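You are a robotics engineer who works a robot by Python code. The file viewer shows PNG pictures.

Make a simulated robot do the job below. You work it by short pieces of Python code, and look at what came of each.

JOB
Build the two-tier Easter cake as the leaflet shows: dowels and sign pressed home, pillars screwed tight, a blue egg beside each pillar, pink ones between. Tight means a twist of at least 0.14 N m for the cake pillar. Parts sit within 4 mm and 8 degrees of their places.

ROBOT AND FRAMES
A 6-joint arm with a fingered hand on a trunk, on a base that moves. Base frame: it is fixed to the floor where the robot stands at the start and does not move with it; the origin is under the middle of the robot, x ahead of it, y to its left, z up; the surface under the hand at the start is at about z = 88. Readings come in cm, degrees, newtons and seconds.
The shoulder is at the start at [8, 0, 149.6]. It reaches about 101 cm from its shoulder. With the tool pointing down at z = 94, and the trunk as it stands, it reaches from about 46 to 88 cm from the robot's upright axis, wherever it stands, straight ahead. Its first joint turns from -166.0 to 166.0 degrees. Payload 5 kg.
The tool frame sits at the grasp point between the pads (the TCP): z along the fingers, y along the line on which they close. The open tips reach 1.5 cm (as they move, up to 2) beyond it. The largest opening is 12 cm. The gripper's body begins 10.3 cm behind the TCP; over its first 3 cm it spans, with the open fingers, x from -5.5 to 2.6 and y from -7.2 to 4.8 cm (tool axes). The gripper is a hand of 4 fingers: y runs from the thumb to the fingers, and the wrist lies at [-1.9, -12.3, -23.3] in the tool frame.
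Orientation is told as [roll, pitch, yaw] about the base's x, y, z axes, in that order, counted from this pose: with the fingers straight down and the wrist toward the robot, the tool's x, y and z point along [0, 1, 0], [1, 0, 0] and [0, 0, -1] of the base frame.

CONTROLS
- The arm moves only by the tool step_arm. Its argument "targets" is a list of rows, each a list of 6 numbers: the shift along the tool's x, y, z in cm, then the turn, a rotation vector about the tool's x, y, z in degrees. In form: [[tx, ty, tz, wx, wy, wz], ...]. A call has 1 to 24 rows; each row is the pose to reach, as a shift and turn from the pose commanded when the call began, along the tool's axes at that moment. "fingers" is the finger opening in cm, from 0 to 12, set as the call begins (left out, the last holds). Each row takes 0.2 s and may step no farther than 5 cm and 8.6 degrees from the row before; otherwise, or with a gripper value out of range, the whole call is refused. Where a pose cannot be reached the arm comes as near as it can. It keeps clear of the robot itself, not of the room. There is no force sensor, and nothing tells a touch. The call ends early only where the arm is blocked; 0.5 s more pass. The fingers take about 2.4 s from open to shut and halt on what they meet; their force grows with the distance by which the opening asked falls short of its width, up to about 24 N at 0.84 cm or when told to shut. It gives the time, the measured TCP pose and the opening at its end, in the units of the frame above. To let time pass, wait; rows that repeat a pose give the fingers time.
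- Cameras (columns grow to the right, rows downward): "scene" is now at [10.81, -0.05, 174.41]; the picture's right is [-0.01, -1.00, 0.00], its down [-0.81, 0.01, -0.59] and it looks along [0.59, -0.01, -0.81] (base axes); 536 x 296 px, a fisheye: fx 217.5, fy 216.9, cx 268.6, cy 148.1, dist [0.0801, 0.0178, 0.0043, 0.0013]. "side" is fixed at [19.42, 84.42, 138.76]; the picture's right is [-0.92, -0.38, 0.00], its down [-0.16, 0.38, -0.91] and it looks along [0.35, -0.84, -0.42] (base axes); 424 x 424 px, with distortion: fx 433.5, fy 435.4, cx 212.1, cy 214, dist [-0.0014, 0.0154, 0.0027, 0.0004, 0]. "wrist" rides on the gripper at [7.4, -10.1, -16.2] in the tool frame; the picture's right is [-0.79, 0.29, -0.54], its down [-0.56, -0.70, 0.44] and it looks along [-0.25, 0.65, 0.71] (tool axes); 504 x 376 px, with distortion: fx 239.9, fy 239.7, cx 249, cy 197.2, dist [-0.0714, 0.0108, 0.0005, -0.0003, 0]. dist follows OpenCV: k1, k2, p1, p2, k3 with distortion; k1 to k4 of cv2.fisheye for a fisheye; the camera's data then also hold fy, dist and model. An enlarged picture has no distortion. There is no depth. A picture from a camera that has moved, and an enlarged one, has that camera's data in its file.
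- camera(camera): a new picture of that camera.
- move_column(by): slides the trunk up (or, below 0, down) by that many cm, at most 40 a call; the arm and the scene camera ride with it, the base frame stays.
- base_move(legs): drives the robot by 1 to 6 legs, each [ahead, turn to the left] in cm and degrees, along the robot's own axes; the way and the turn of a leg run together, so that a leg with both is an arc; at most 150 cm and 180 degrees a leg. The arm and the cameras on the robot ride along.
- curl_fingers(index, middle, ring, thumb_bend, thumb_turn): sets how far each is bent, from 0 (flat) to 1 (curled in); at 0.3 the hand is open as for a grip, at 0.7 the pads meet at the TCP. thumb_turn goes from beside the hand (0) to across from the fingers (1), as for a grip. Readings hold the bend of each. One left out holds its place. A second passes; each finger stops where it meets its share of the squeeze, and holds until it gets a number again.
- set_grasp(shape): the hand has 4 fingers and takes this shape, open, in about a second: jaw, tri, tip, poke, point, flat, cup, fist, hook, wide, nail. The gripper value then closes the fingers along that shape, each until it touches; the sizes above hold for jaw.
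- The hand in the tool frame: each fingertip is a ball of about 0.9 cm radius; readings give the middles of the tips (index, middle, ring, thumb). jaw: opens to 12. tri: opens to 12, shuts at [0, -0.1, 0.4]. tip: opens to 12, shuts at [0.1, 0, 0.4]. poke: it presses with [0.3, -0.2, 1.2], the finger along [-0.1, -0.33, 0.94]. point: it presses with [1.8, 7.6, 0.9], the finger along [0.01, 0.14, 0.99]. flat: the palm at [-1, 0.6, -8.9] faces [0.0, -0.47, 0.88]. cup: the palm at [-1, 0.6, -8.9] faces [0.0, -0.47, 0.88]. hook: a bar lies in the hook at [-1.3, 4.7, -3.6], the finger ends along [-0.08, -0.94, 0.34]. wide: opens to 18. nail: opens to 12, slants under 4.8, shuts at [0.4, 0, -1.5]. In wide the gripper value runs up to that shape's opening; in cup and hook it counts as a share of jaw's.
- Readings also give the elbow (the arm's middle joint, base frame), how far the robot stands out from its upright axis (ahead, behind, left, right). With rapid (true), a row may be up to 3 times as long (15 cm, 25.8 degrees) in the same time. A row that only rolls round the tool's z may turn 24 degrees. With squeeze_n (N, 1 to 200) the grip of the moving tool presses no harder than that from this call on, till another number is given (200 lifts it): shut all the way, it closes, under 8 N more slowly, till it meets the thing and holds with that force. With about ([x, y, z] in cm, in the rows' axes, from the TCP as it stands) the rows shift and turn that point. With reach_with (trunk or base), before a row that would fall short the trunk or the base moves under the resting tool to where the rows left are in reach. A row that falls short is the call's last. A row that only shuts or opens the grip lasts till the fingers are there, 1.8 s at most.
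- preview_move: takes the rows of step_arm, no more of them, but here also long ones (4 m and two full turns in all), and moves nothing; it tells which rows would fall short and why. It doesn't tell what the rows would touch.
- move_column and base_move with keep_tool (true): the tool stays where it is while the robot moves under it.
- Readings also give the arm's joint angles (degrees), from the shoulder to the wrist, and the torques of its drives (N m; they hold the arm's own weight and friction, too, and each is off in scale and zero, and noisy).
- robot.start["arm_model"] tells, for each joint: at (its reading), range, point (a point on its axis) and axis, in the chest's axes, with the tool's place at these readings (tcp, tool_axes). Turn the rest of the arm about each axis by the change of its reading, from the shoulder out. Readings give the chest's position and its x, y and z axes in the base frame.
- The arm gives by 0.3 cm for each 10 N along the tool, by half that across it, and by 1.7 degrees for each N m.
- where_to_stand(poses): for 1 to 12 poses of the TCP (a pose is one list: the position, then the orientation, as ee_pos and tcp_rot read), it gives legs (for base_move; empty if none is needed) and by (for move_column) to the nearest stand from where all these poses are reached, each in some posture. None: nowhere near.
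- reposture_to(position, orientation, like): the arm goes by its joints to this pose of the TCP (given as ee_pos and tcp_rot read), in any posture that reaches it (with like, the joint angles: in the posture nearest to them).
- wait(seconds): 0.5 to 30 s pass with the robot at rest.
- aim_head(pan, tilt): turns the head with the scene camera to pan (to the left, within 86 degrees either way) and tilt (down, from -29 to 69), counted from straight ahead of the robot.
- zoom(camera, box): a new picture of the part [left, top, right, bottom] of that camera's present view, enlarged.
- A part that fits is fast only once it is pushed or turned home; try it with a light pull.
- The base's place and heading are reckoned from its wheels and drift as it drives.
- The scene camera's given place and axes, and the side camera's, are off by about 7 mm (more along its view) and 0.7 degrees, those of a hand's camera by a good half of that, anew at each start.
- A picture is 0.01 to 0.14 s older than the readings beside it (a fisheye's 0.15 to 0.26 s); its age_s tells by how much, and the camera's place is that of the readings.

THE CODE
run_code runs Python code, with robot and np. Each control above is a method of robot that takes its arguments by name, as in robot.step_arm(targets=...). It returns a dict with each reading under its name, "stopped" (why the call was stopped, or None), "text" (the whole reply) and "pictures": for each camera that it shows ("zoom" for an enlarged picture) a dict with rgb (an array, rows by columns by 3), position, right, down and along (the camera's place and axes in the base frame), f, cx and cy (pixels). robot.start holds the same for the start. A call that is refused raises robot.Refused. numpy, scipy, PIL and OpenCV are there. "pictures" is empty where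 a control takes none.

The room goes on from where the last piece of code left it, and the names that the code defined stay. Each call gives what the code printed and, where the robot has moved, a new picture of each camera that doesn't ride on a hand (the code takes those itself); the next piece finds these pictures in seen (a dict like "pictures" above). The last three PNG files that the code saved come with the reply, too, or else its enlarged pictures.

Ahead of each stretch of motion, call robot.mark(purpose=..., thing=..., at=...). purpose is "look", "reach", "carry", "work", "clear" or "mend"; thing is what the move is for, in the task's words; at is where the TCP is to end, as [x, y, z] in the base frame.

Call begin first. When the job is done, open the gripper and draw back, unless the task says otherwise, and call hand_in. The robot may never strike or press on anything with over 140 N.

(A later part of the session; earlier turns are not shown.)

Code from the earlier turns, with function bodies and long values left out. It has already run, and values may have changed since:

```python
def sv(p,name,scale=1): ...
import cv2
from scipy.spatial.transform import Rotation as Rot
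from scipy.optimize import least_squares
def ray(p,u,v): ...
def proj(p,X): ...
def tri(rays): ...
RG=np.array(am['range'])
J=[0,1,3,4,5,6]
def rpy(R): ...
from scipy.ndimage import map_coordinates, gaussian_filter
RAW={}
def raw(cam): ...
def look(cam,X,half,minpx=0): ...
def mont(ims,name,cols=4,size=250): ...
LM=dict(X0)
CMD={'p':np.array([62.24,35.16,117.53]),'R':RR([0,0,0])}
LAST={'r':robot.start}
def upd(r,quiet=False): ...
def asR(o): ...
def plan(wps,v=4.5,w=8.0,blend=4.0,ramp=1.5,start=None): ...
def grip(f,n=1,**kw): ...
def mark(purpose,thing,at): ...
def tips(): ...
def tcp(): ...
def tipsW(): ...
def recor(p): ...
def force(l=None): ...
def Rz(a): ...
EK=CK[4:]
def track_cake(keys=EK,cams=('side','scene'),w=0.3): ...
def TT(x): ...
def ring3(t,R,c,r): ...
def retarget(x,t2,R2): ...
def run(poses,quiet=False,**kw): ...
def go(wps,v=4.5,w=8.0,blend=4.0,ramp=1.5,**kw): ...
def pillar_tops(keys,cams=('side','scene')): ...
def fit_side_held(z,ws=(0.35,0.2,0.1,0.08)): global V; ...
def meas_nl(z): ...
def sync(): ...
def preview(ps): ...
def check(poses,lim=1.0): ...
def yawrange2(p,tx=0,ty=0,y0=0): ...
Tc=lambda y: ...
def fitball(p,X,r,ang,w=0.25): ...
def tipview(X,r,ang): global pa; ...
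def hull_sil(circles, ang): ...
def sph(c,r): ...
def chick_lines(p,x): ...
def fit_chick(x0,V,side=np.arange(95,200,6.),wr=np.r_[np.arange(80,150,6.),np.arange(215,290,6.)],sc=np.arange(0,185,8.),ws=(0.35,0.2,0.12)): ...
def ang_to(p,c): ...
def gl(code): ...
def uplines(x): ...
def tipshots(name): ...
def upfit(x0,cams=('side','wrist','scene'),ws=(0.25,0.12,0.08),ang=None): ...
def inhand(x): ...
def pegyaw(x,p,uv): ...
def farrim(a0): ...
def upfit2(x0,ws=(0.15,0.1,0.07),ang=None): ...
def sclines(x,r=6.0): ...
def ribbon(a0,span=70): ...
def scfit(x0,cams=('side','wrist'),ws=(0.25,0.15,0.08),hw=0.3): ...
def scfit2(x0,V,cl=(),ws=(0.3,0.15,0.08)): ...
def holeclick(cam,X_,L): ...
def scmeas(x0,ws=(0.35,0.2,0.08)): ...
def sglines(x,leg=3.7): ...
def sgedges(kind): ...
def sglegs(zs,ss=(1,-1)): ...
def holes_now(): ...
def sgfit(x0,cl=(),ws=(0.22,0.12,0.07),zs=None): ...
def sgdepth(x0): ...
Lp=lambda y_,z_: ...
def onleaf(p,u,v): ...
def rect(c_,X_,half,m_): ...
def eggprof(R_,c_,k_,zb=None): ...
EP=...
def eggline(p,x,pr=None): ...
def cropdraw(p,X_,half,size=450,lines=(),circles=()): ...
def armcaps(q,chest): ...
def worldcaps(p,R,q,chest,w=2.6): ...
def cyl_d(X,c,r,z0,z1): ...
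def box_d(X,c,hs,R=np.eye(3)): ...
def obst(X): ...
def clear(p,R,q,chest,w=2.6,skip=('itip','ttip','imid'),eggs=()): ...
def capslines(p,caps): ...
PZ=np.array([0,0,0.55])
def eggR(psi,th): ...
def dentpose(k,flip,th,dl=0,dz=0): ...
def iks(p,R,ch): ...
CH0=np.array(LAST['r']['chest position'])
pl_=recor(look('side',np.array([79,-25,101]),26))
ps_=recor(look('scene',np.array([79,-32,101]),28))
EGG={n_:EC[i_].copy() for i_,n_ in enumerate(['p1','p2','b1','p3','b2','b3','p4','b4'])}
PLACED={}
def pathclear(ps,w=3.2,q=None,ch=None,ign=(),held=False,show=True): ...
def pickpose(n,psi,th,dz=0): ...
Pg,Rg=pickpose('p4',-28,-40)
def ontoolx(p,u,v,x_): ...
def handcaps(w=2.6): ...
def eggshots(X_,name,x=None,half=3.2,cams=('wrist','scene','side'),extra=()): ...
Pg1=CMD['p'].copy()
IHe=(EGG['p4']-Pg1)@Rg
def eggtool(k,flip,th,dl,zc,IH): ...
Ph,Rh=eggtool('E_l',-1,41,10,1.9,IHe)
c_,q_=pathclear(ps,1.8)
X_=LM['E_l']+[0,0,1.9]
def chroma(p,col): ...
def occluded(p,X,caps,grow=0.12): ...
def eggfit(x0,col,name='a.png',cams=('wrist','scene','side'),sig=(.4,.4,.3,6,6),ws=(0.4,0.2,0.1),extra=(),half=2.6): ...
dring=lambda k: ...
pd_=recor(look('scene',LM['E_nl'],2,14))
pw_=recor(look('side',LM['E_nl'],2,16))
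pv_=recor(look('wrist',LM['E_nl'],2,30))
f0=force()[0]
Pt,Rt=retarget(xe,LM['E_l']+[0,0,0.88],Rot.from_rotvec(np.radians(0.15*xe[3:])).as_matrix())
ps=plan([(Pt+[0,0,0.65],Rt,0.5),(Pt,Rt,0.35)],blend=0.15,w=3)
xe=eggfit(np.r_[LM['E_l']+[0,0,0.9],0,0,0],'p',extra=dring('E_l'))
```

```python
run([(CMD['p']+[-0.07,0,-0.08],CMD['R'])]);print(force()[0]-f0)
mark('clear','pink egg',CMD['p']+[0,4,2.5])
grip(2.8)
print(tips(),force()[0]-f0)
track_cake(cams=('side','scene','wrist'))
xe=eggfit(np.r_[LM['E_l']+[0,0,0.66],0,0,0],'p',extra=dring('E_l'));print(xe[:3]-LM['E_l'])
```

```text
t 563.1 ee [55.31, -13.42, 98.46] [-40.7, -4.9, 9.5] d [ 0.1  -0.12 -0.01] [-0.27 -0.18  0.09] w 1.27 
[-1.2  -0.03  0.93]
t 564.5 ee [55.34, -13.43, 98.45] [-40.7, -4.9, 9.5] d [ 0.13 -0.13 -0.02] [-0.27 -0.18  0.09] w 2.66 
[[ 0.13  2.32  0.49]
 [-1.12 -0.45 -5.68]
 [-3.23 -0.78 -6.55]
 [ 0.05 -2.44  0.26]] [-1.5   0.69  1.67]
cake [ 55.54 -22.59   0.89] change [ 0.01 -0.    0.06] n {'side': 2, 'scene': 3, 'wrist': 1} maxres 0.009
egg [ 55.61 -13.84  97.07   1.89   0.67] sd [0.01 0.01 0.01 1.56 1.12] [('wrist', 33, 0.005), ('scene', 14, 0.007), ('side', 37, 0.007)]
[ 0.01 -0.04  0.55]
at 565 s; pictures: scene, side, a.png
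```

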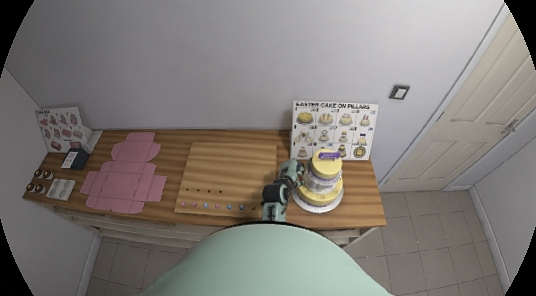

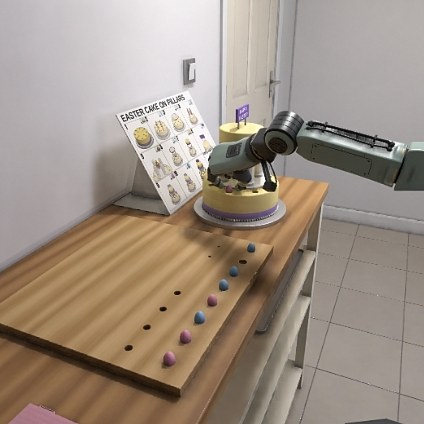

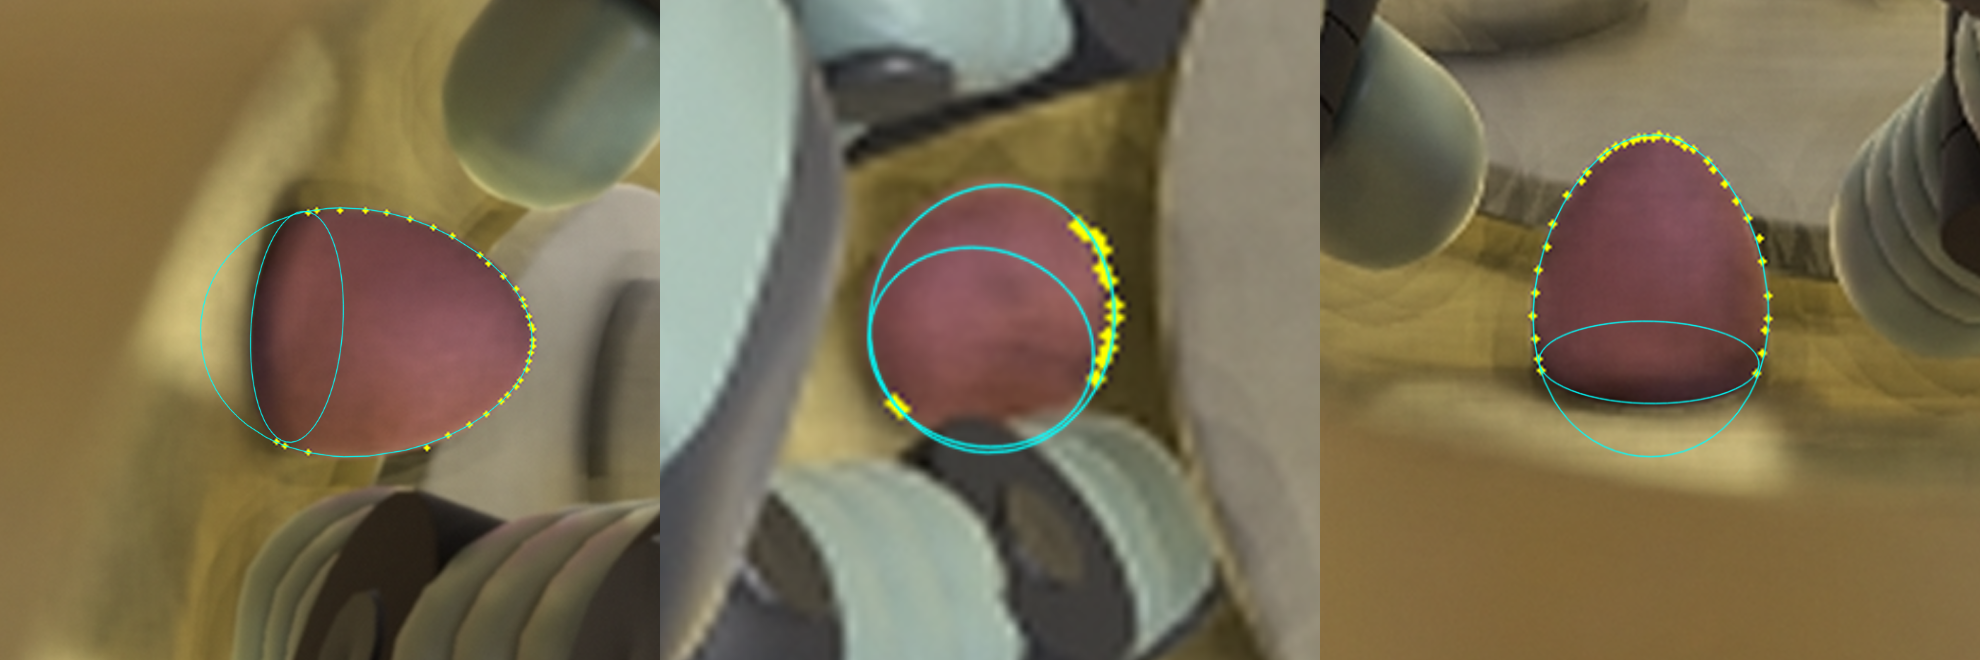

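```python
PLACED['E_l']=xe[:3].copy()
_tc=track_cake
def trackc(cams=('side','scene','wrist'),skip=()): return _tc(keys=[k for k in EK if k not in PLACED and k not in skip],cams=cams)
print(EK)
def pickpose(n,psi,th,dz=0):
    R=eggR(psi,th);return np.r_[EGG[n][:2]+[-0.04,0.1],89.62+1.12+0.006*abs(th)+dz]-R@PZ,R
CHL=CH0+[0,0,-8]
Pg,Rg=pickpose('p3',-45,-38)
p0_,R0_=CMD['p'].copy(),CMD['R'].copy()
psA=plan([(p0_-R0_[:,2]*3.5,None,1.5),(np.array([51,3,103.5]),eggR(-15,-39)),(Pg+[0,0,11.5],Rg)],blend=4)
c_,q_=pathclear(psA,2.8,ign=('E_l',))
psB=plan([(Pg,Rg,1.3)],start=(Pg+[0,0,3.5],Rg));c_,q_=pathclear(psB,3.2,q=q_,ch=CHL,ign=('p3',))
for th_,dl_ in ((38,15),(38,18),(40,18)):
    Ph,Rh=eggtool('E_f',-1,th_,dl_,1.9,IHe)
    psC=plan([(Pg+[0,0,3],Rg,1.2),(np.array([52,13,101]),eggR(-50,-38)),(np.array([65,-7,102]),eggR(-62,-38)),(Ph+[1.6,4.5,0.8],Rh,2.5),(Ph,Rh,1.2)],blend=4,start=(Pg,Rg))
    r_=pathclear(psC,1.8,q=q_,ch=CHL,ign=('p3',))
    if r_:
        for rx_ in (0,4,-4):
            Q_=Rot.from_rotvec(np.radians(rx_)*Rh[:,0]*[1,1,0]).as_matrix();pathclear([(LM['E_f']+[0,0,0.85]-Q_@Rh@IHe,Q_@Rh)],2.8,q=r_[1],ch=CHL)
        print(r_[1])
sv(np.zeros((8,8,3),np.uint8),'a.png')
```

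```text
['E_f', 'E_fl', 'E_l', 'E_nl', 'E_n', 'E_nr', 'E_r', 'E_fr']
unreachable at 8 [ 47.84  14.11 103.17]
Traceback (most recent call last):
  File "code179", line 11, in <module>
    c_,q_=pathclear(psA,2.8,ign=('E_l',))
    ^^^^^
TypeError: cannot unpack non-iterable NoneType object
at 565 s; pictures: none, as the robot has not moved
```

```python
def scan(n,th,ch,zs=(0,10)):
    out=[]
    for psi in range(-90,76,15):
        mm=99;dd=99
        for dz in zs:
            p,R=pickpose(n,psi,th,dz);q=iks(p,R,ch)
            if q is None: mm=-1;break
            mm=min(mm,np.minimum(q-RG[:,0],RG[:,1]-q)[J].min());dd=np.linalg.norm((p+R@[-1.9,-12.3,-23.3])[:2]-[8,0])
        if mm>3: out.append(f'{psi}:{mm:.0f}/{dd:.0f}')
    print(n,th,round(ch[2]),' '.join(out))
for n_ in EGG:
    for th_ in (-38,22):
        for ch_ in (CH0,CHL): scan(n_,th_,ch_)
sv(np.zeros((8,8,3),np.uint8),'a.png')
```

```text
p1 -38 156 0:12/58 15:20/54 30:29/49 45:39/44 60:45/40 75:41/38
p1 -38 148 0:4/58 15:12/54 30:21/49 45:29/44 60:35/40 75:30/38
p1 22 156 -60:10/50 -45:19/46 -30:29/42 -15:38/39 0:40/38 15:40/38 30:43/40 45:41/43 60:34/47 75:27/51
p1 22 148 -45:10/46 -30:18/42 -15:27/39 0:30/38 15:30/38 30:33/40 45:30/43 60:24/47 75:17/51
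p2 -38 156 -15:3/58 0:11/53 15:19/49 30:29/44 45:40/40 60:38/36 75:34/33
p2 -38 148 0:3/53 15:12/49 30:20/44 45:29/40 60:28/36 75:24/33
p2 22 156 -60:10/45 -45:20/41 -30:30/37 -15:35/35 0:34/34 15:35/35 30:38/37 45:38/40 60:30/44 75:22/48
p2 22 148 -45:10/41 -30:19/37 -15:25/35 0:23/34 15:25/35 30:28/37 45:26/40 60:20/44 75:13/48
b1 -38 156 0:11/49 15:20/44 30:30/39 45:37/35 60:32/31 75:29/29
b1 -38 148 0:3/49 15:12/44 30:21/39 45:26/35 60:21/31 75:18/29
b1 22 156 -60:11/40 -45:22/36 -30:32/33 -15:29/31 0:29/31 15:30/32 30:34/34 45:34/38 60:25/42 75:17/46
b1 22 148 -45:11/36 -30:21/33 -15:19/31 0:18/31 15:20/32 30:24/34 45:22/38 60:15/42 75:8/46
p3 -38 156 -15:3/48 0:12/44 15:22/39 30:33/35 45:30/30 60:27/27 75:25/26
p3 -38 148 0:4/44 15:13/39 30:23/35 45:20/30 60:15/27 75:14/26
p3 22 156 -75:3/40 -60:13/36 -45:25/32 -30:27/29 -15:25/27 0:25/28 15:27/29 30:32/33 45:29/36 60:21/41 75:13/45
p3 22 148 -60:4/36 -45:14/32 -30:16/29 -15:14/27 0:14/28 15:17/29 30:21/33 45:18/36 60:11/41 75:4/45
b2 -38 156 -15:5/44 0:14/39 15:25/35 30:30/30 45:25/26 60:23/24 75:22/23
b2 -38 148 0:6/39 15:16/35 30:19/30 45:14/26 60:11/24 75:10/23
b2 22 156 -75:6/36 -60:17/31 -45:25/28 -30:22/25 -15:22/25 0:23/26 15:26/28 30:30/32 45:24/36 60:16/40 75:8/44
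b2 22 148 -60:7/31 -45:15/28 -30:12/25 -15:10/25 0:12/26 15:15/28 30:20/32 45:14/36 60:6/40
b3 -38 156 -15:8/40 0:18/35 15:29/31 30:25/26 45:22/23 60:20/21 75:20/21
b3 -38 148 0:10/35 15:20/31 30:14/26 45:10/23 60:8/21 75:8/21
b3 22 156 -75:10/32 -60:22/28 -45:21/24 -30:19/23 -15:19/23 0:21/24 15:25/28 30:28/32 45:19/36 60:11/40 75:3/44
b3 22 148 -60:11/28 -45:10/24 -30:8/23 -15:8/23 0:10/24 15:14/28 30:17/32 45:9/36
b4 -38 156 -30:7/38 -15:17/33 0:28/28 15:23/24 30:19/20 45:18/18 60:18/19 75:20/22
b4 -38 148 -15:9/33 0:17/28 15:11/24 30:7/20 45:5/18 60:6/19 75:9/22
b4 22 156 -90:10/29 -75:22/25 -60:19/22 -45:17/20 -30:17/20 -15:19/22 0:23/26 15:27/30 30:17/34 45:9/38
b4 22 148 -75:11/25 -60:7/22 -45:6/20 -30:6/20 -15:8/22 0:12/26 15:15/30 30:7/34
at 565 s; pictures: a.png
```

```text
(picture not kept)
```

```python
Pg,Rg=pickpose('p3',15,-38)
psA=plan([(p0_-R0_[:,2]*3.5,None,1.5),(np.array([51,3,103.5]),eggR(12,-39)),(Pg+[0,0,11.5],Rg)],blend=4)
c_,q_=pathclear(psA,2.8,ign=('E_l',));preview(psA)
psB=plan([(Pg,Rg,1.3)],start=(Pg+[0,0,3.5],Rg));c_,q_=pathclear(psB,3.2,q=q_,ch=CHL,ign=('p3',))
for th_,dl_ in ((38,15),(38,18),(40,18)):
    Ph,Rh=eggtool('E_f',-1,th_,dl_,1.9,IHe)
    psC=plan([(Pg+[0,0,3],Rg,1.2),(np.array([53,10,100]),eggR(-2,-38)),(np.array([64,-8,101]),eggR(-42,-38)),(Ph+[1.3,3.5,0.6],Rz(6)@Rh,2.5),(Ph,Rh,1.2)],blend=4,start=(Pg,Rg))
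    r_=pathclear(psC,1.8,q=q_,ch=CHL,ign=('p3',))
    if r_:
        for rx_ in (0,4,-4):
            Q_=Rot.from_rotvec(np.radians(rx_)*Rh[:,0]*[1,1,0]).as_matrix();pathclear([(LM['E_f']+[0,0,0.85]-Q_@Rh@IHe,Q_@Rh)],2.8,q=r_[1],ch=CHL)
        print(r_[1])
sv(np.zeros((8,8,3),np.uint8),'a.png')
```

```text
rows 12 joint margin 20.2 wrist dist 30.1 clear [((1.17, 'rdist', 'uplate'), 0), ((1.64, 'ttip', 'cake'), 1), ((3.16, 'ttip', 'cake'), 2)]
rows 5 joint margin 20.7 wrist dist 39.2 clear [((1.54, 'ttip', 'tray'), 2), ((1.78, 'tprox', 'tray'), 4), ((2.11, 'tprox', 'tray'), 3)]
rows 20 joint margin 10.2 wrist dist 39.1 clear [((0.34, 'rdist', 'uplate'), 19), ((0.51, 'rdist', 'uplate'), 18), ((1.02, 'rdist', 'uplate'), 17)]
rows 1 joint margin 11.8 wrist dist 66.4 clear [((0.48, 'rdist', 'uplate'), 0)]
rows 1 joint margin 11.7 wrist dist 66.8 clear [((0.54, 'rdist', 'uplate'), 0)]
rows 1 joint margin 12.0 wrist dist 66.0 clear [((0.46, 'rdist', 'uplate'), 0)]
[   6.27   46.9     0.     43.57  -49.61 -104.56   49.09]
rows 20 joint margin 11.1 wrist dist 39.1 clear [((0.3, 'rdist', 'uplate'), 19), ((0.47, 'rdist', 'uplate'), 18), ((0.98, 'rdist', 'uplate'), 17)]
rows 1 joint margin 12.4 wrist dist 65.6 clear [((0.45, 'rdist', 'uplate'), 0)]
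rows 1 joint margin 12.2 wrist dist 66.0 clear [((0.51, 'rdist', 'uplate'), 0)]
rows 1 joint margin 12.8 wrist dist 65.1 clear [((0.4, 'rdist', 'uplate'), 0)]
[   5.92   44.73    0.     47.76  -50.37 -103.83   45.73]
rows 20 joint margin 11.0 wrist dist 39.1 clear [((0.53, 'rdist', 'uplate'), 19), ((0.7, 'rdist', 'uplate'), 18), ((1.21, 'rdist', 'uplate'), 17)]
rows 1 joint margin 12.7 wrist dist 66.2 clear [((0.67, 'rdist', 'uplate'), 0)]
rows 1 joint margin 12.6 wrist dist 66.6 clear [((0.73, 'rdist', 'uplate'), 0)]
rows 1 joint margin 12.9 wrist dist 65.8 clear [((0.62, 'rdist', 'uplate'), 0)]
[   5.68   46.49    0.     43.57  -51.02 -103.62   46.35]
at 565 s; pictures: scene, side, a.png
```

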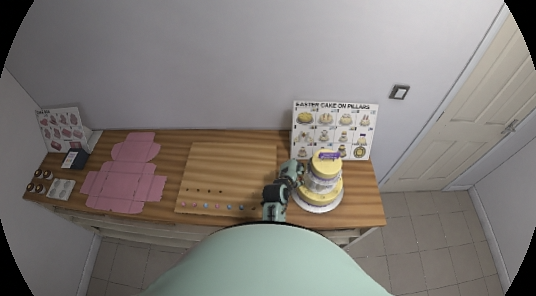

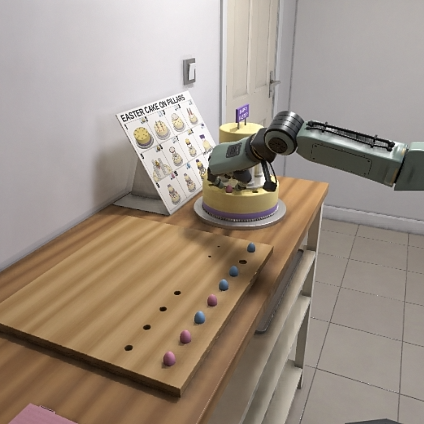

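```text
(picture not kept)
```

```python
hh=lambda p,u,v:ray(p,*((np.array([u,v])+.5)*p['rgb'].shape[1]/950-.5))
LT,e1=tri([hh(pl_,192,270),hh(ps_,1070-950,252)]);LB,e2=tri([hh(pl_,487,808),hh(ps_,1046-950,698)]);LT2,e3=tri([hh(pl_,583,141),hh(ps_,1775-950,262)]);print(LT,LB,LT2,e1,e2,e3)
eu=(LT-LB)/np.linalg.norm(LT-LB);ey=(LT-LT2);ey-=eu*(ey@eu);Wl=np.linalg.norm(ey);ey/=Wl;en=np.cross(ey,eu);LR2=np.stack([en,ey,eu],1);LC2=(LT+LB)/2-ey*Wl/2+en*0.25
for th_,dl_ in ((40,16),(42,16),(42,18)):
    for zc in (0.8,1.9):
        p,R=eggtool('E_f',-1,th_,dl_,zc,IHe);X_=p+np.array([[7.6,-10.4,-16.6],[8,-11.2,-17.6]])@R.T
        q_=iks(p,R,CHL);print(th_,dl_,zc,(box_d(X_,LC2,np.array([.3,Wl/2,np.linalg.norm(LT-LB)/2]),LR2)-2).round(2),clear(p,R,q_,CHL,2.8) if q_ is not None else None,q_)
Pg,Rg=pickpose('p3',15,-41)
psA=plan([(p0_-R0_[:,2]*3.5,None,1.5),(np.array([51,3,103.5]),eggR(12,-41)),(Pg+[0,0,11.5],Rg)],blend=4)
run(check(psA[:3]),quiet=True) if False else None
mark('reach','pink egg',Pg)
run(check(psA),fingers=3.2)
z_=tcp()[0].copy();r=robot.move_column(by=-8);CMD['p']=CMD['p']+[0,0,-8];upd(r);print(r['chest position'],sync())
f0=force()[0]
go([(Pg,Rg,1.3)]);print(force()[0]-f0,(EGG['p3']-tcp()[0])@tcp()[1])
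V=eggshots(EGG['p3'],'a.png')
```

```text
[ 86.52 -11.36 114.37] [ 71.48 -11.05  88.55] [ 85.63 -53.4  114.32] [np.float64(0.06888477304920532), np.float64(0.06888477304924494)] [np.float64(0.015921818896388034), np.float64(0.01592181889642247)] [np.float64(0.05399908311849388), np.float64(0.05399908311850806)]
40 16 0.8 [2.75 3.3 ] (0.71, 'rdist', 'uplate') [   5.92   48.66    0.     37.45  -49.99 -102.46   50.63]
40 16 1.9 [3.17 3.65] (0.56, 'rdist', 'uplate') [   5.92   48.12    0.     40.39  -50.43 -104.     48.74]
42 16 0.8 [2.42 3.05] (0.94, 'rdist', 'uplate') [   5.71   51.38    0.     31.13  -50.37 -101.57   52.18]
42 16 1.9 [2.81 3.36] (0.79, 'rdist', 'uplate') [   5.71   50.45    0.     34.89  -50.86 -103.37   49.94]
42 18 0.8 [3.07 3.72] (0.91, 'rdist', 'uplate') [   5.44   49.16    0.     35.6   -51.15 -101.66   49.29]
42 18 1.9 [3.46 4.04] (0.76, 'rdist', 'uplate') [   5.44   48.51    0.     38.77  -51.58 -103.23   47.27]
t 567.4 ee [45.02, 23.26, 102.87] [-41.4, -0.1, 14.9] d [ 0.13 -0.18 -0.03] [-0.36 -0.2  -0.1 ] w 3.08 
t 568.9 ee [44.96, 23.38, 94.97] [-41.3, -0.1, 14.9] d [ 0.07 -0.06  0.07] [-0.26 -0.17 -0.1 ] w 3.08 
commanded minus reading [-0.04 -0.09 -0.06]
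[0.08, 0.04, 147.56] [-0.04 -0.09 -0.06]
t 570.4 ee [45.02, 23.23, 91.63] [-41.3, 0.0, 14.9] d [ 0.13 -0.21  0.23] [-0.29 -0.08 -0.1 ] w 3.08 
[0.11 0.24 0.11] [ 0.76 -0.06  1.21]
at 570 s; pictures: scene, side, a.png
```

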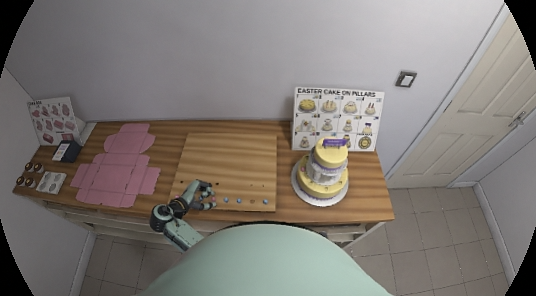

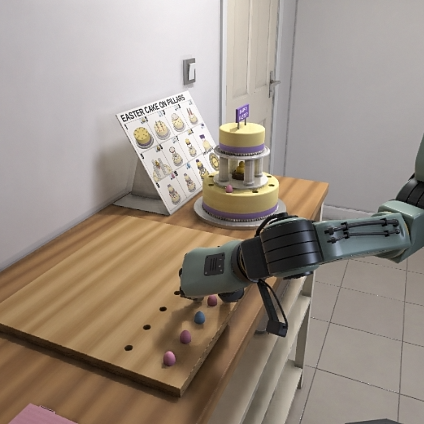

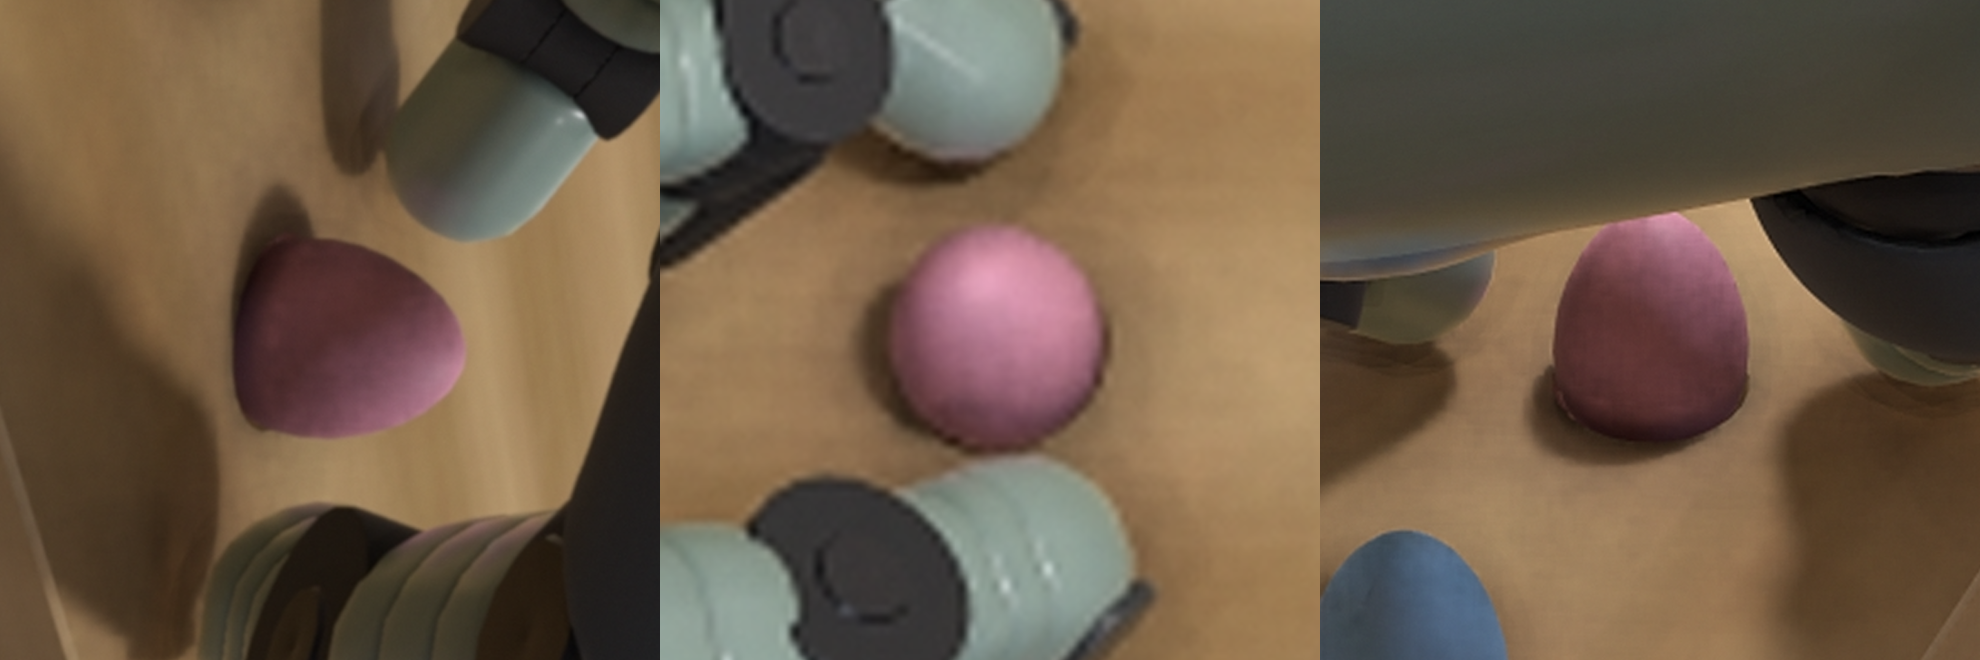

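```python
import inspect
print(CMD, Pg, EGG)
eggshots(EGG['p3'],'e0.png')
```

```text
{'p': array([44.89, 23.44, 91.4 ]), 'R': array([[-0.2 ,  0.97,  0.17],
       [ 0.73,  0.26, -0.63],
       [-0.66,  0.  , -0.75]])} [44.89 23.44 91.4 ] {'p1': array([45.48, 39.19, 90.22]), 'p2': array([45.31, 33.8 , 90.22]), 'b1': array([45.18, 28.39, 90.22]), 'p3': array([45.02, 23.  , 90.22]), 'b2': array([44.87, 17.59, 90.22]), 'b3': array([44.72, 12.2 , 90.22]), 'b4': array([44.42,  1.4 , 90.22])}
at 570 s; pictures: e0.png
```

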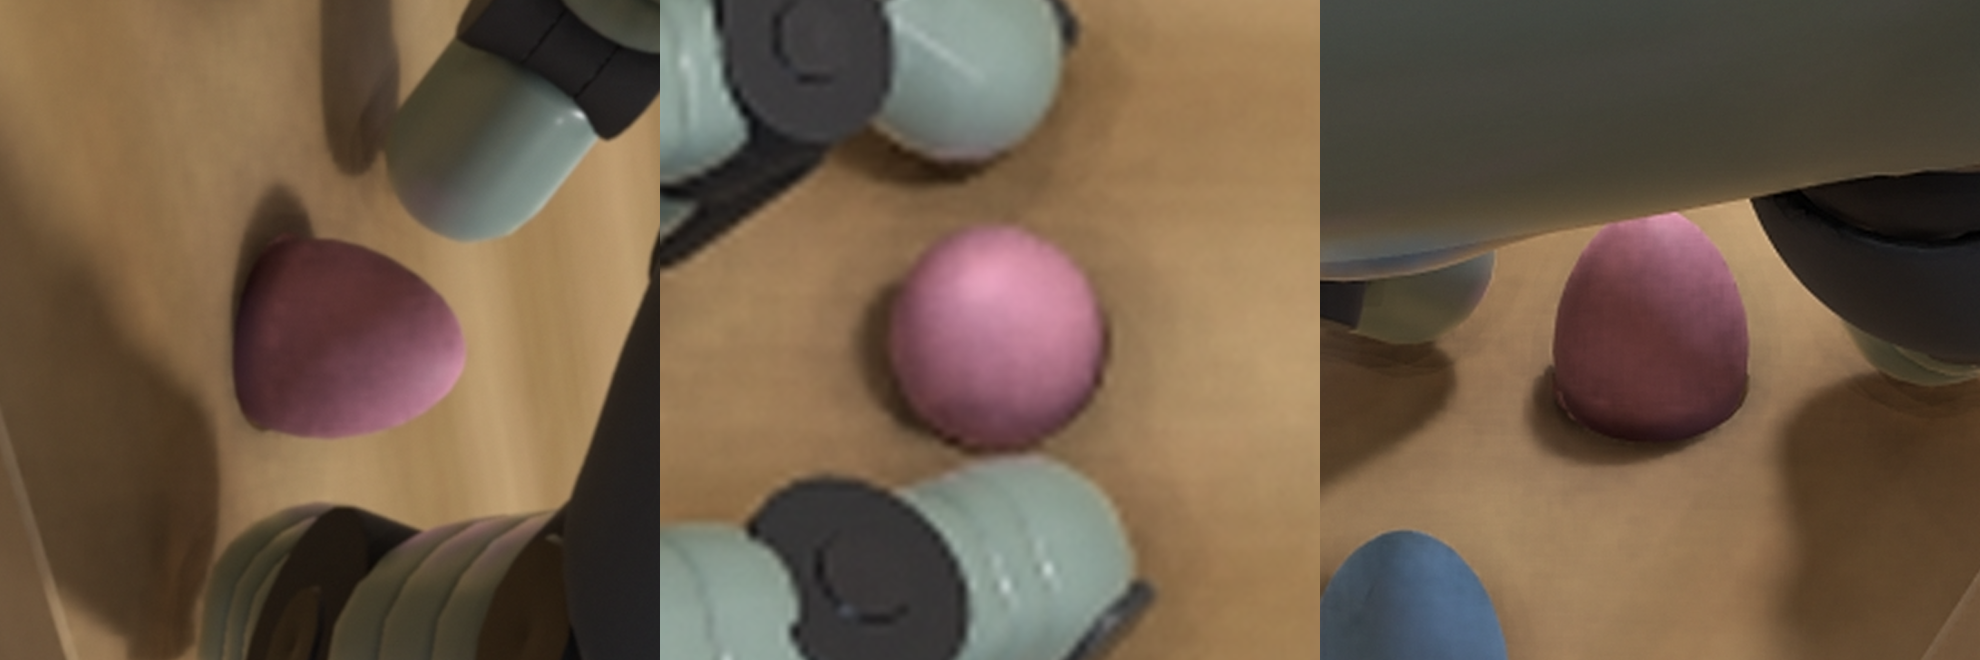

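```python
print(tipsW(), PZ, force()[0], LAST['r']['joint angles'])
print(PLACED, {k:LM[k] for k in EK})
print(IHe if 'IHe' in globals() else None)
eggshots(EGG['p3'],'e0.png',cams=('side',))
```

```text
[[47.49 23.62 91.21]
 [43.91 25.77 96.55]
 [43.78 24.86 98.68]
 [42.55 22.32 91.44]] [0.   0.   0.55] [-0.22  0.64  0.41] [-57.3, 2.6, 0.0, 99.2, -52.7, -92.0, 21.3]
{'E_l': array([ 55.61, -13.84,  97.07])} {'E_f': array([ 64.34, -22.66,  96.52]), 'E_fl': array([ 61.8 , -16.42,  96.52]), 'E_l': array([ 55.6 , -13.8 ,  96.52]), 'E_nl': array([ 49.36, -16.32,  96.52]), 'E_n': array([ 46.73, -22.52,  96.52]), 'E_nr': array([ 49.26, -28.77,  96.52]), 'E_r': array([ 55.47, -31.4 ,  96.52]), 'E_fr': array([ 61.71, -28.87,  96.52])}
[0.43 0.16 1.14]
at 570 s; pictures: e0.png
```

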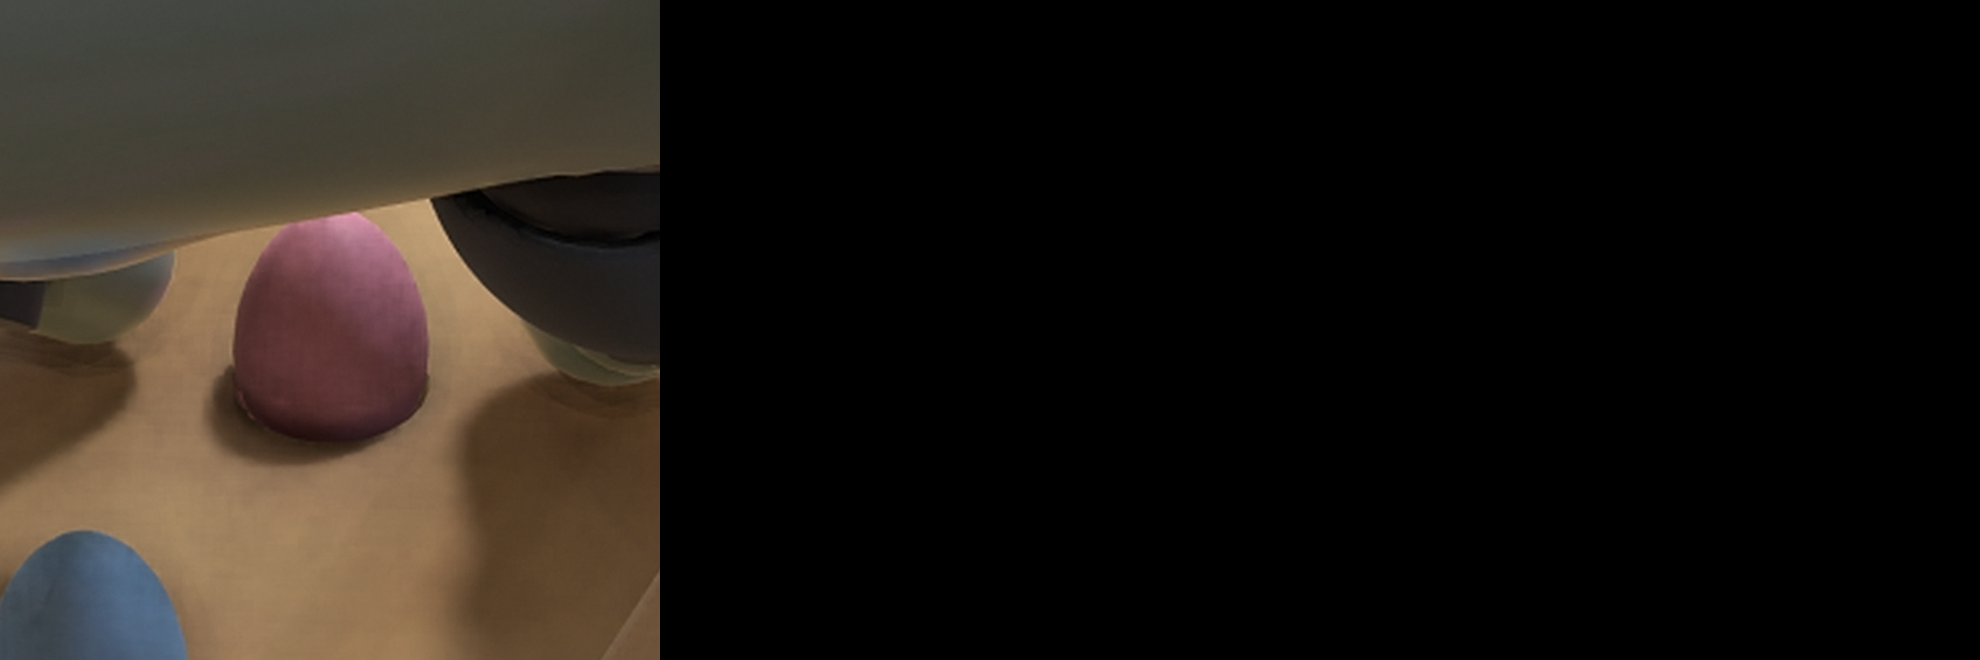

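```python
Pg=Pg+[0,0,-0.12]
run([(Pg,Rg)],fingers=1.0,squeeze_n=3)
print(force()[0],tipsW())
xe=eggfit(np.r_[EGG['p3'],0,0,0],'p','e1.png')
```

```text
t 571.1 ee [44.91, 23.28, 91.36] [-41.3, -0.1, 14.9] d [ 0.02 -0.16  0.08] [-0.26 -0.17 -0.1 ] w 1.39 
[ 1.52  0.09 -0.09] [[46.5  23.5  90.79]
 [43.79 25.81 96.28]
 [43.66 24.91 98.41]
 [43.16 22.55 91.05]]
egg [44.97 22.93 90.4   3.13 -2.18] sd [0.01 0.01 0.02 2.26 2.  ] [('wrist', 27, 0.015), ('scene', 34, 0.015), ('side', 28, 0.029)]
at 571 s; pictures: scene, side, e1.png
```

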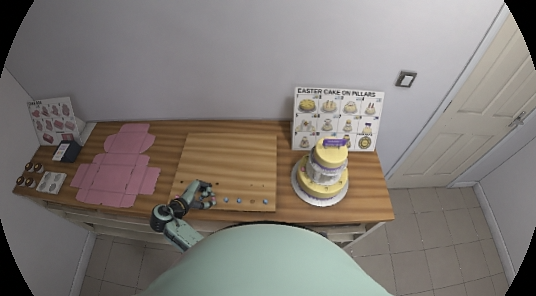

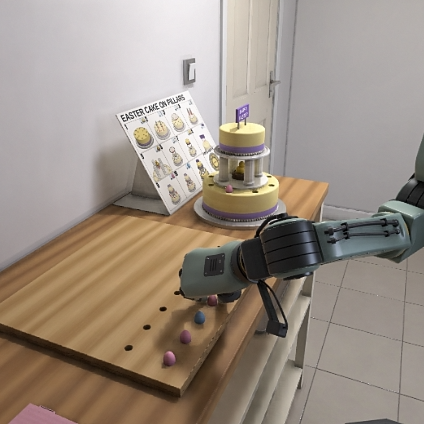

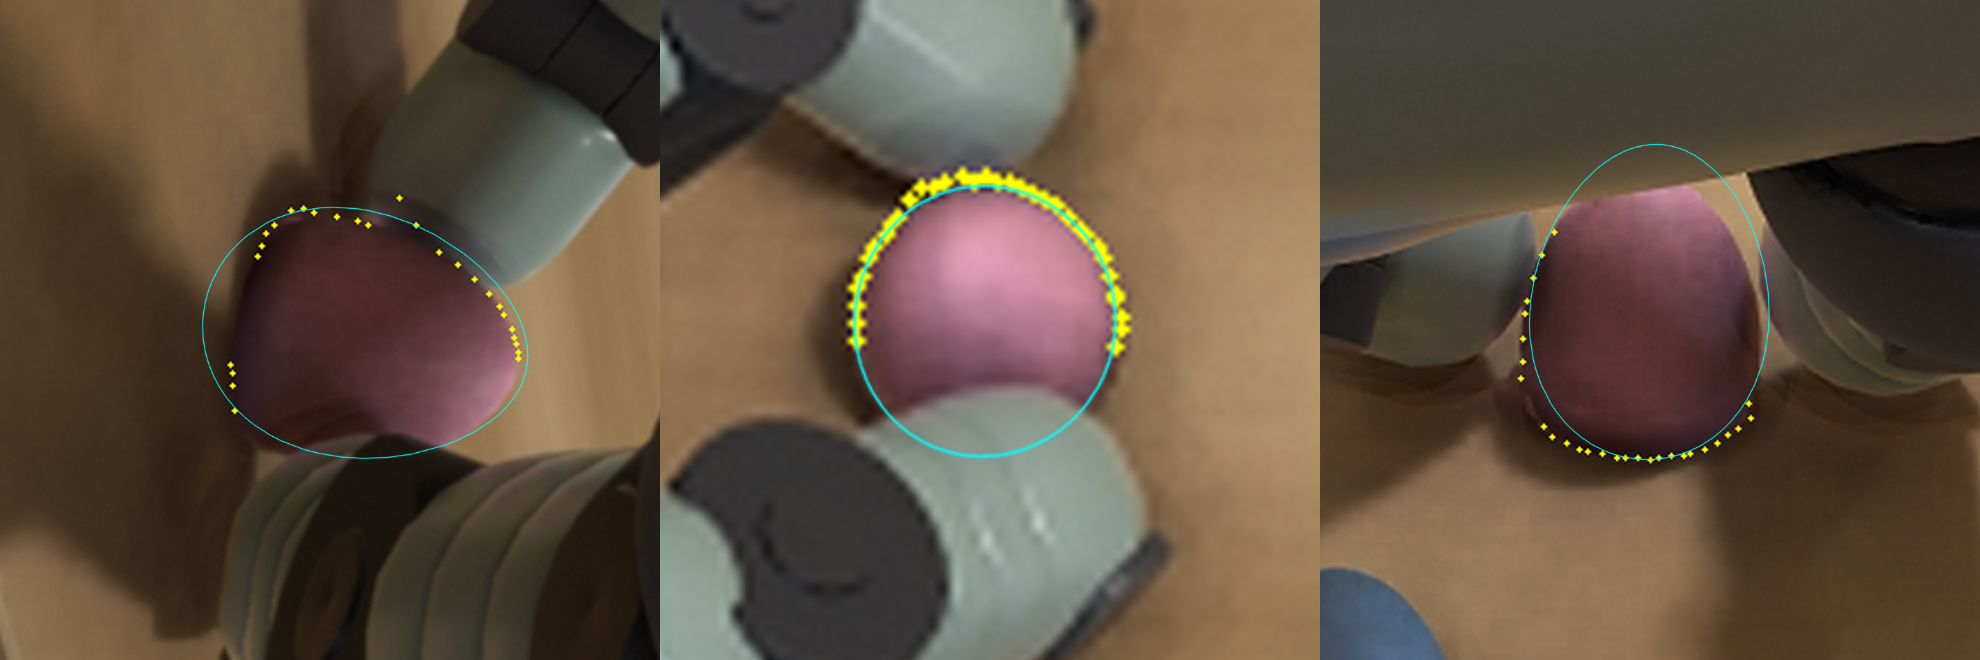

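```python
IHe=(EGG['p3']-CMD['p'])@CMD['R']; e0=EGG.pop('p3')
Ph,Rh=eggtool('E_f',-1,41,16,1.9,IHe)
mark('carry','pink egg',Ph)
go([(Pg+[0,0,1.5],Rg,0.7)],fingers=0.6,squeeze_n=3)
xe=eggfit(np.r_[CMD['p']+CMD['R']@IHe,0,0,0],'p','e1.png');print(IHe,(xe[:3]-CMD['p'])@CMD['R'])
ps=plan([(Pg+[0,0,3.5],Rg,2.0),([53,10,100],eggR(-2,-41)),([64,-8,101],eggR(-42,-41)),(Ph+[1.3,3.5,0.6],Rz(6)@Rh,2.5),(Ph,Rh,1.2)],blend=4)
pathclear(ps,1.3)
```

```text
t 572.1 ee [44.89, 23.3, 92.82] [-41.3, 0.0, 14.9] d [-0.   -0.14  0.04] [-0.29 -0.08 -0.1 ] w 1.2 
egg [44.87 22.92 91.58 -6.81  2.65] sd [0.01 0.01 0.01 1.27 1.2 ] [('wrist', 40, 0.006), ('scene', 32, 0.014), ('side', 48, 0.035)]
[0.35 0.01 1.11] [ 0.41 -0.16  1.23]
rows 19 joint margin 10.3 wrist dist 39.6 clear [((0.75, 'rdist', 'uplate'), 18), ((0.91, 'rdist', 'uplate'), 17), ((1.41, 'rdist', 'uplate'), 16)]
at 572 s; pictures: scene, side, e1.png
```

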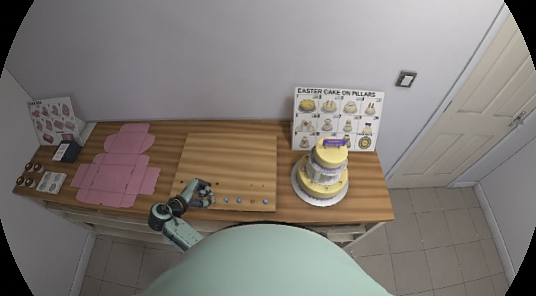

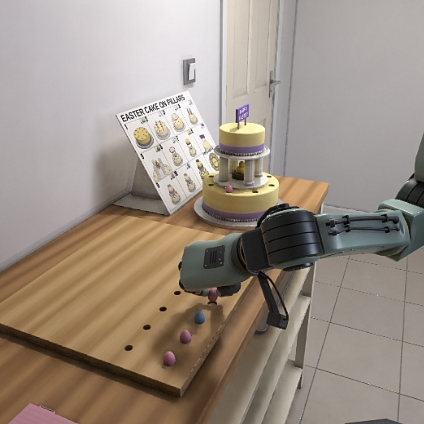

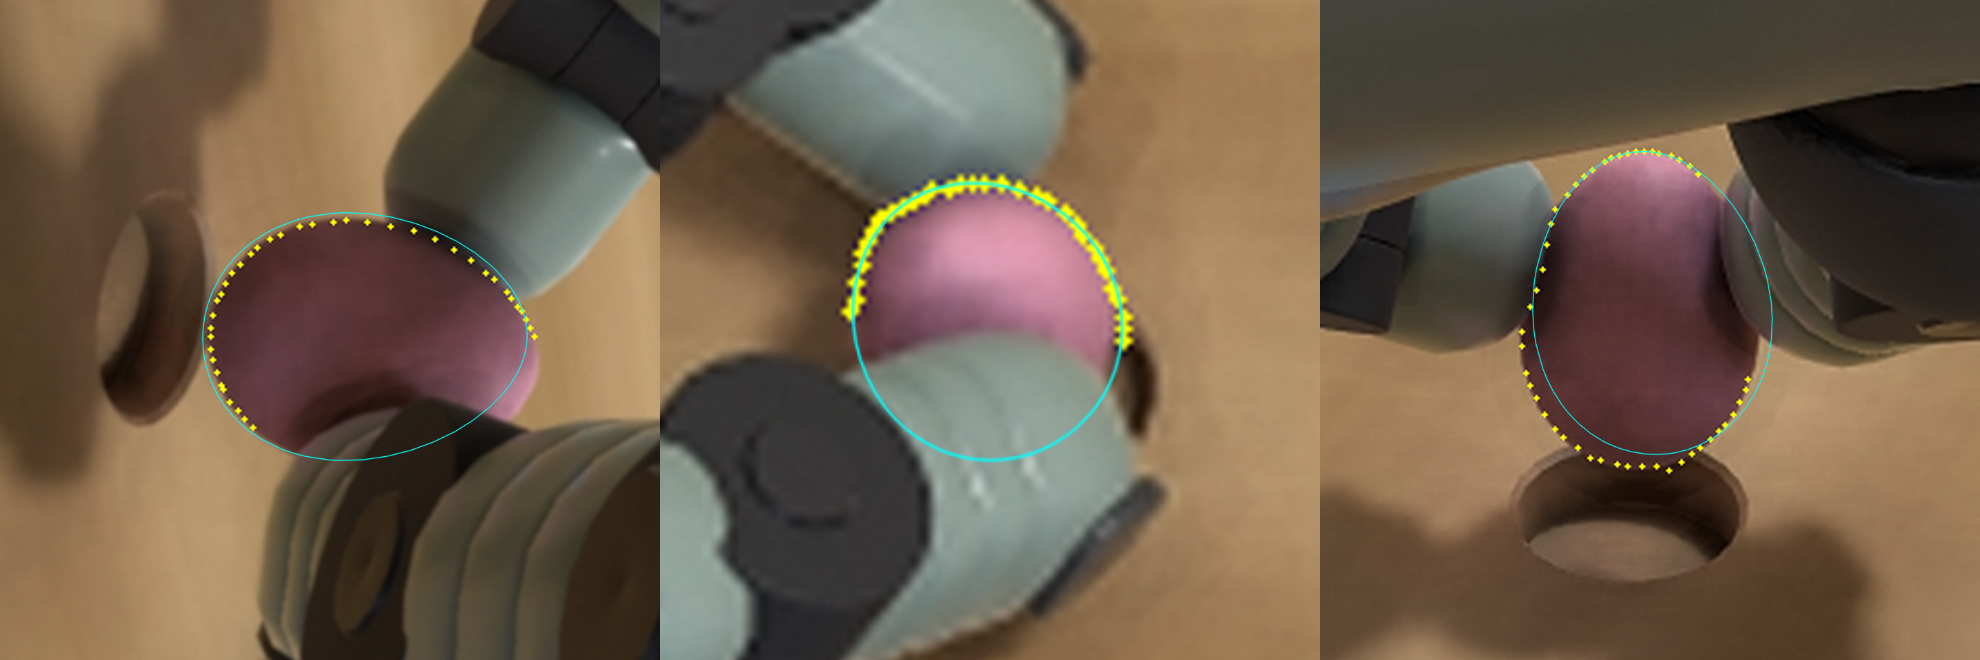

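```python
IHe=np.array([0.41,0.0,1.2])
Ph,Rh=eggtool('E_f',-1,41,16,1.9,IHe)
ps=plan([(Pg+[0,0,3.5],Rg,2.0),([53,10,100],eggR(-2,-41)),([64,-8,101],eggR(-42,-41)),(Ph+[1.3,3.5,0.6],Rz(6)@Rh,2.5),(Ph,Rh,1.2)],blend=4)
pathclear(ps,1.3)
run(check(ps))
print(force()[0])
trackc()
xe=eggfit(np.r_[LM['E_f']+[0,0,1.9],0,0,0],'p','e1.png',extra=dring('E_f'));print(xe[:3]-LM['E_f'])
```

```text
rows 19 joint margin 10.2 wrist dist 39.6 clear [((0.76, 'rdist', 'uplate'), 18), ((0.92, 'rdist', 'uplate'), 17), ((1.42, 'rdist', 'uplate'), 16)]
t 576.3 ee [64.85, -22.64, 99.83] [-40.7, -0.4, -74.2] d [ 0.05 -0.11  0.24] [-0.3  -0.4   0.27] w 1.21 
[ 0.57 -0.04 -0.38]
cake [ 55.51 -22.58   0.72] change [-0.03  0.01 -0.18] n {'side': 3, 'scene': 3, 'wrist': 0} maxres 0.022
egg [ 64.6  -22.83  98.74   1.16  -1.58] sd [0.21 0.23 0.15 3.64 3.05] [('wrist', 43, 0.007), ('scene', 0, None), ('side', 0, None)]
[ 0.28 -0.15  2.22]
at 576 s; pictures: scene, side, e1.png
```

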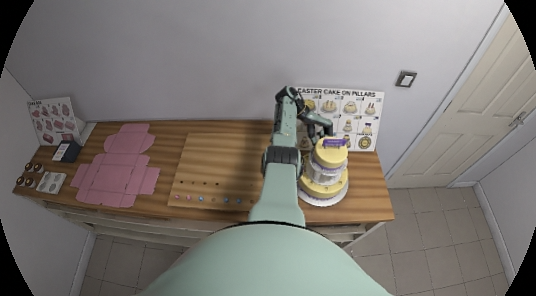

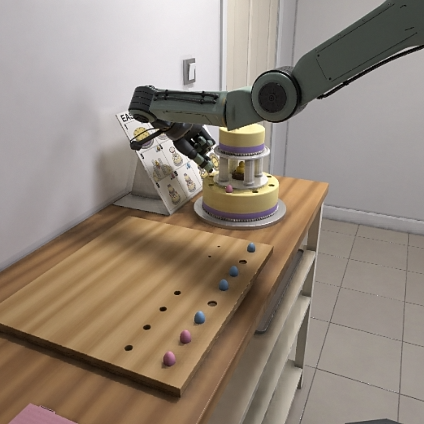

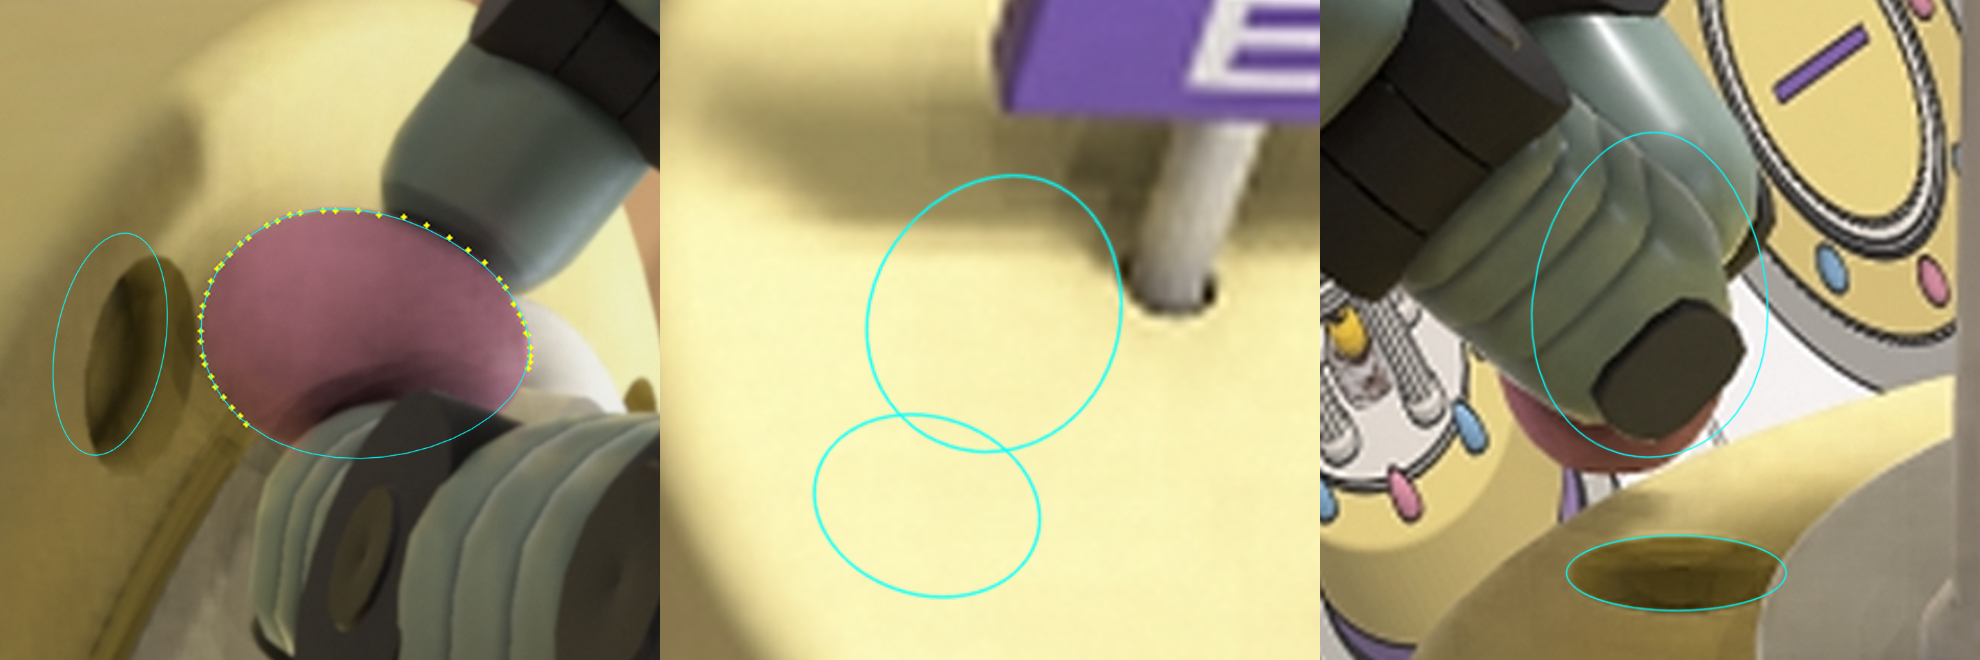

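```python
pw=recor(look('wrist',LM['E_f']+[0,0,1],10,12)); 
ps_=recor(look('side',LM['E_f']+[0,0,4],10,12))
mont([cropdraw(pw,LM['E_f']+[0,0,1],10,990,sum([dring(k) for k in EK],[])),cropdraw(ps_,LM['E_f']+[0,0,4],10,990,sum([dring(k) for k in EK],[]))],'e2.png',2,990)
```

```text
at 576 s; pictures: e2.png
```

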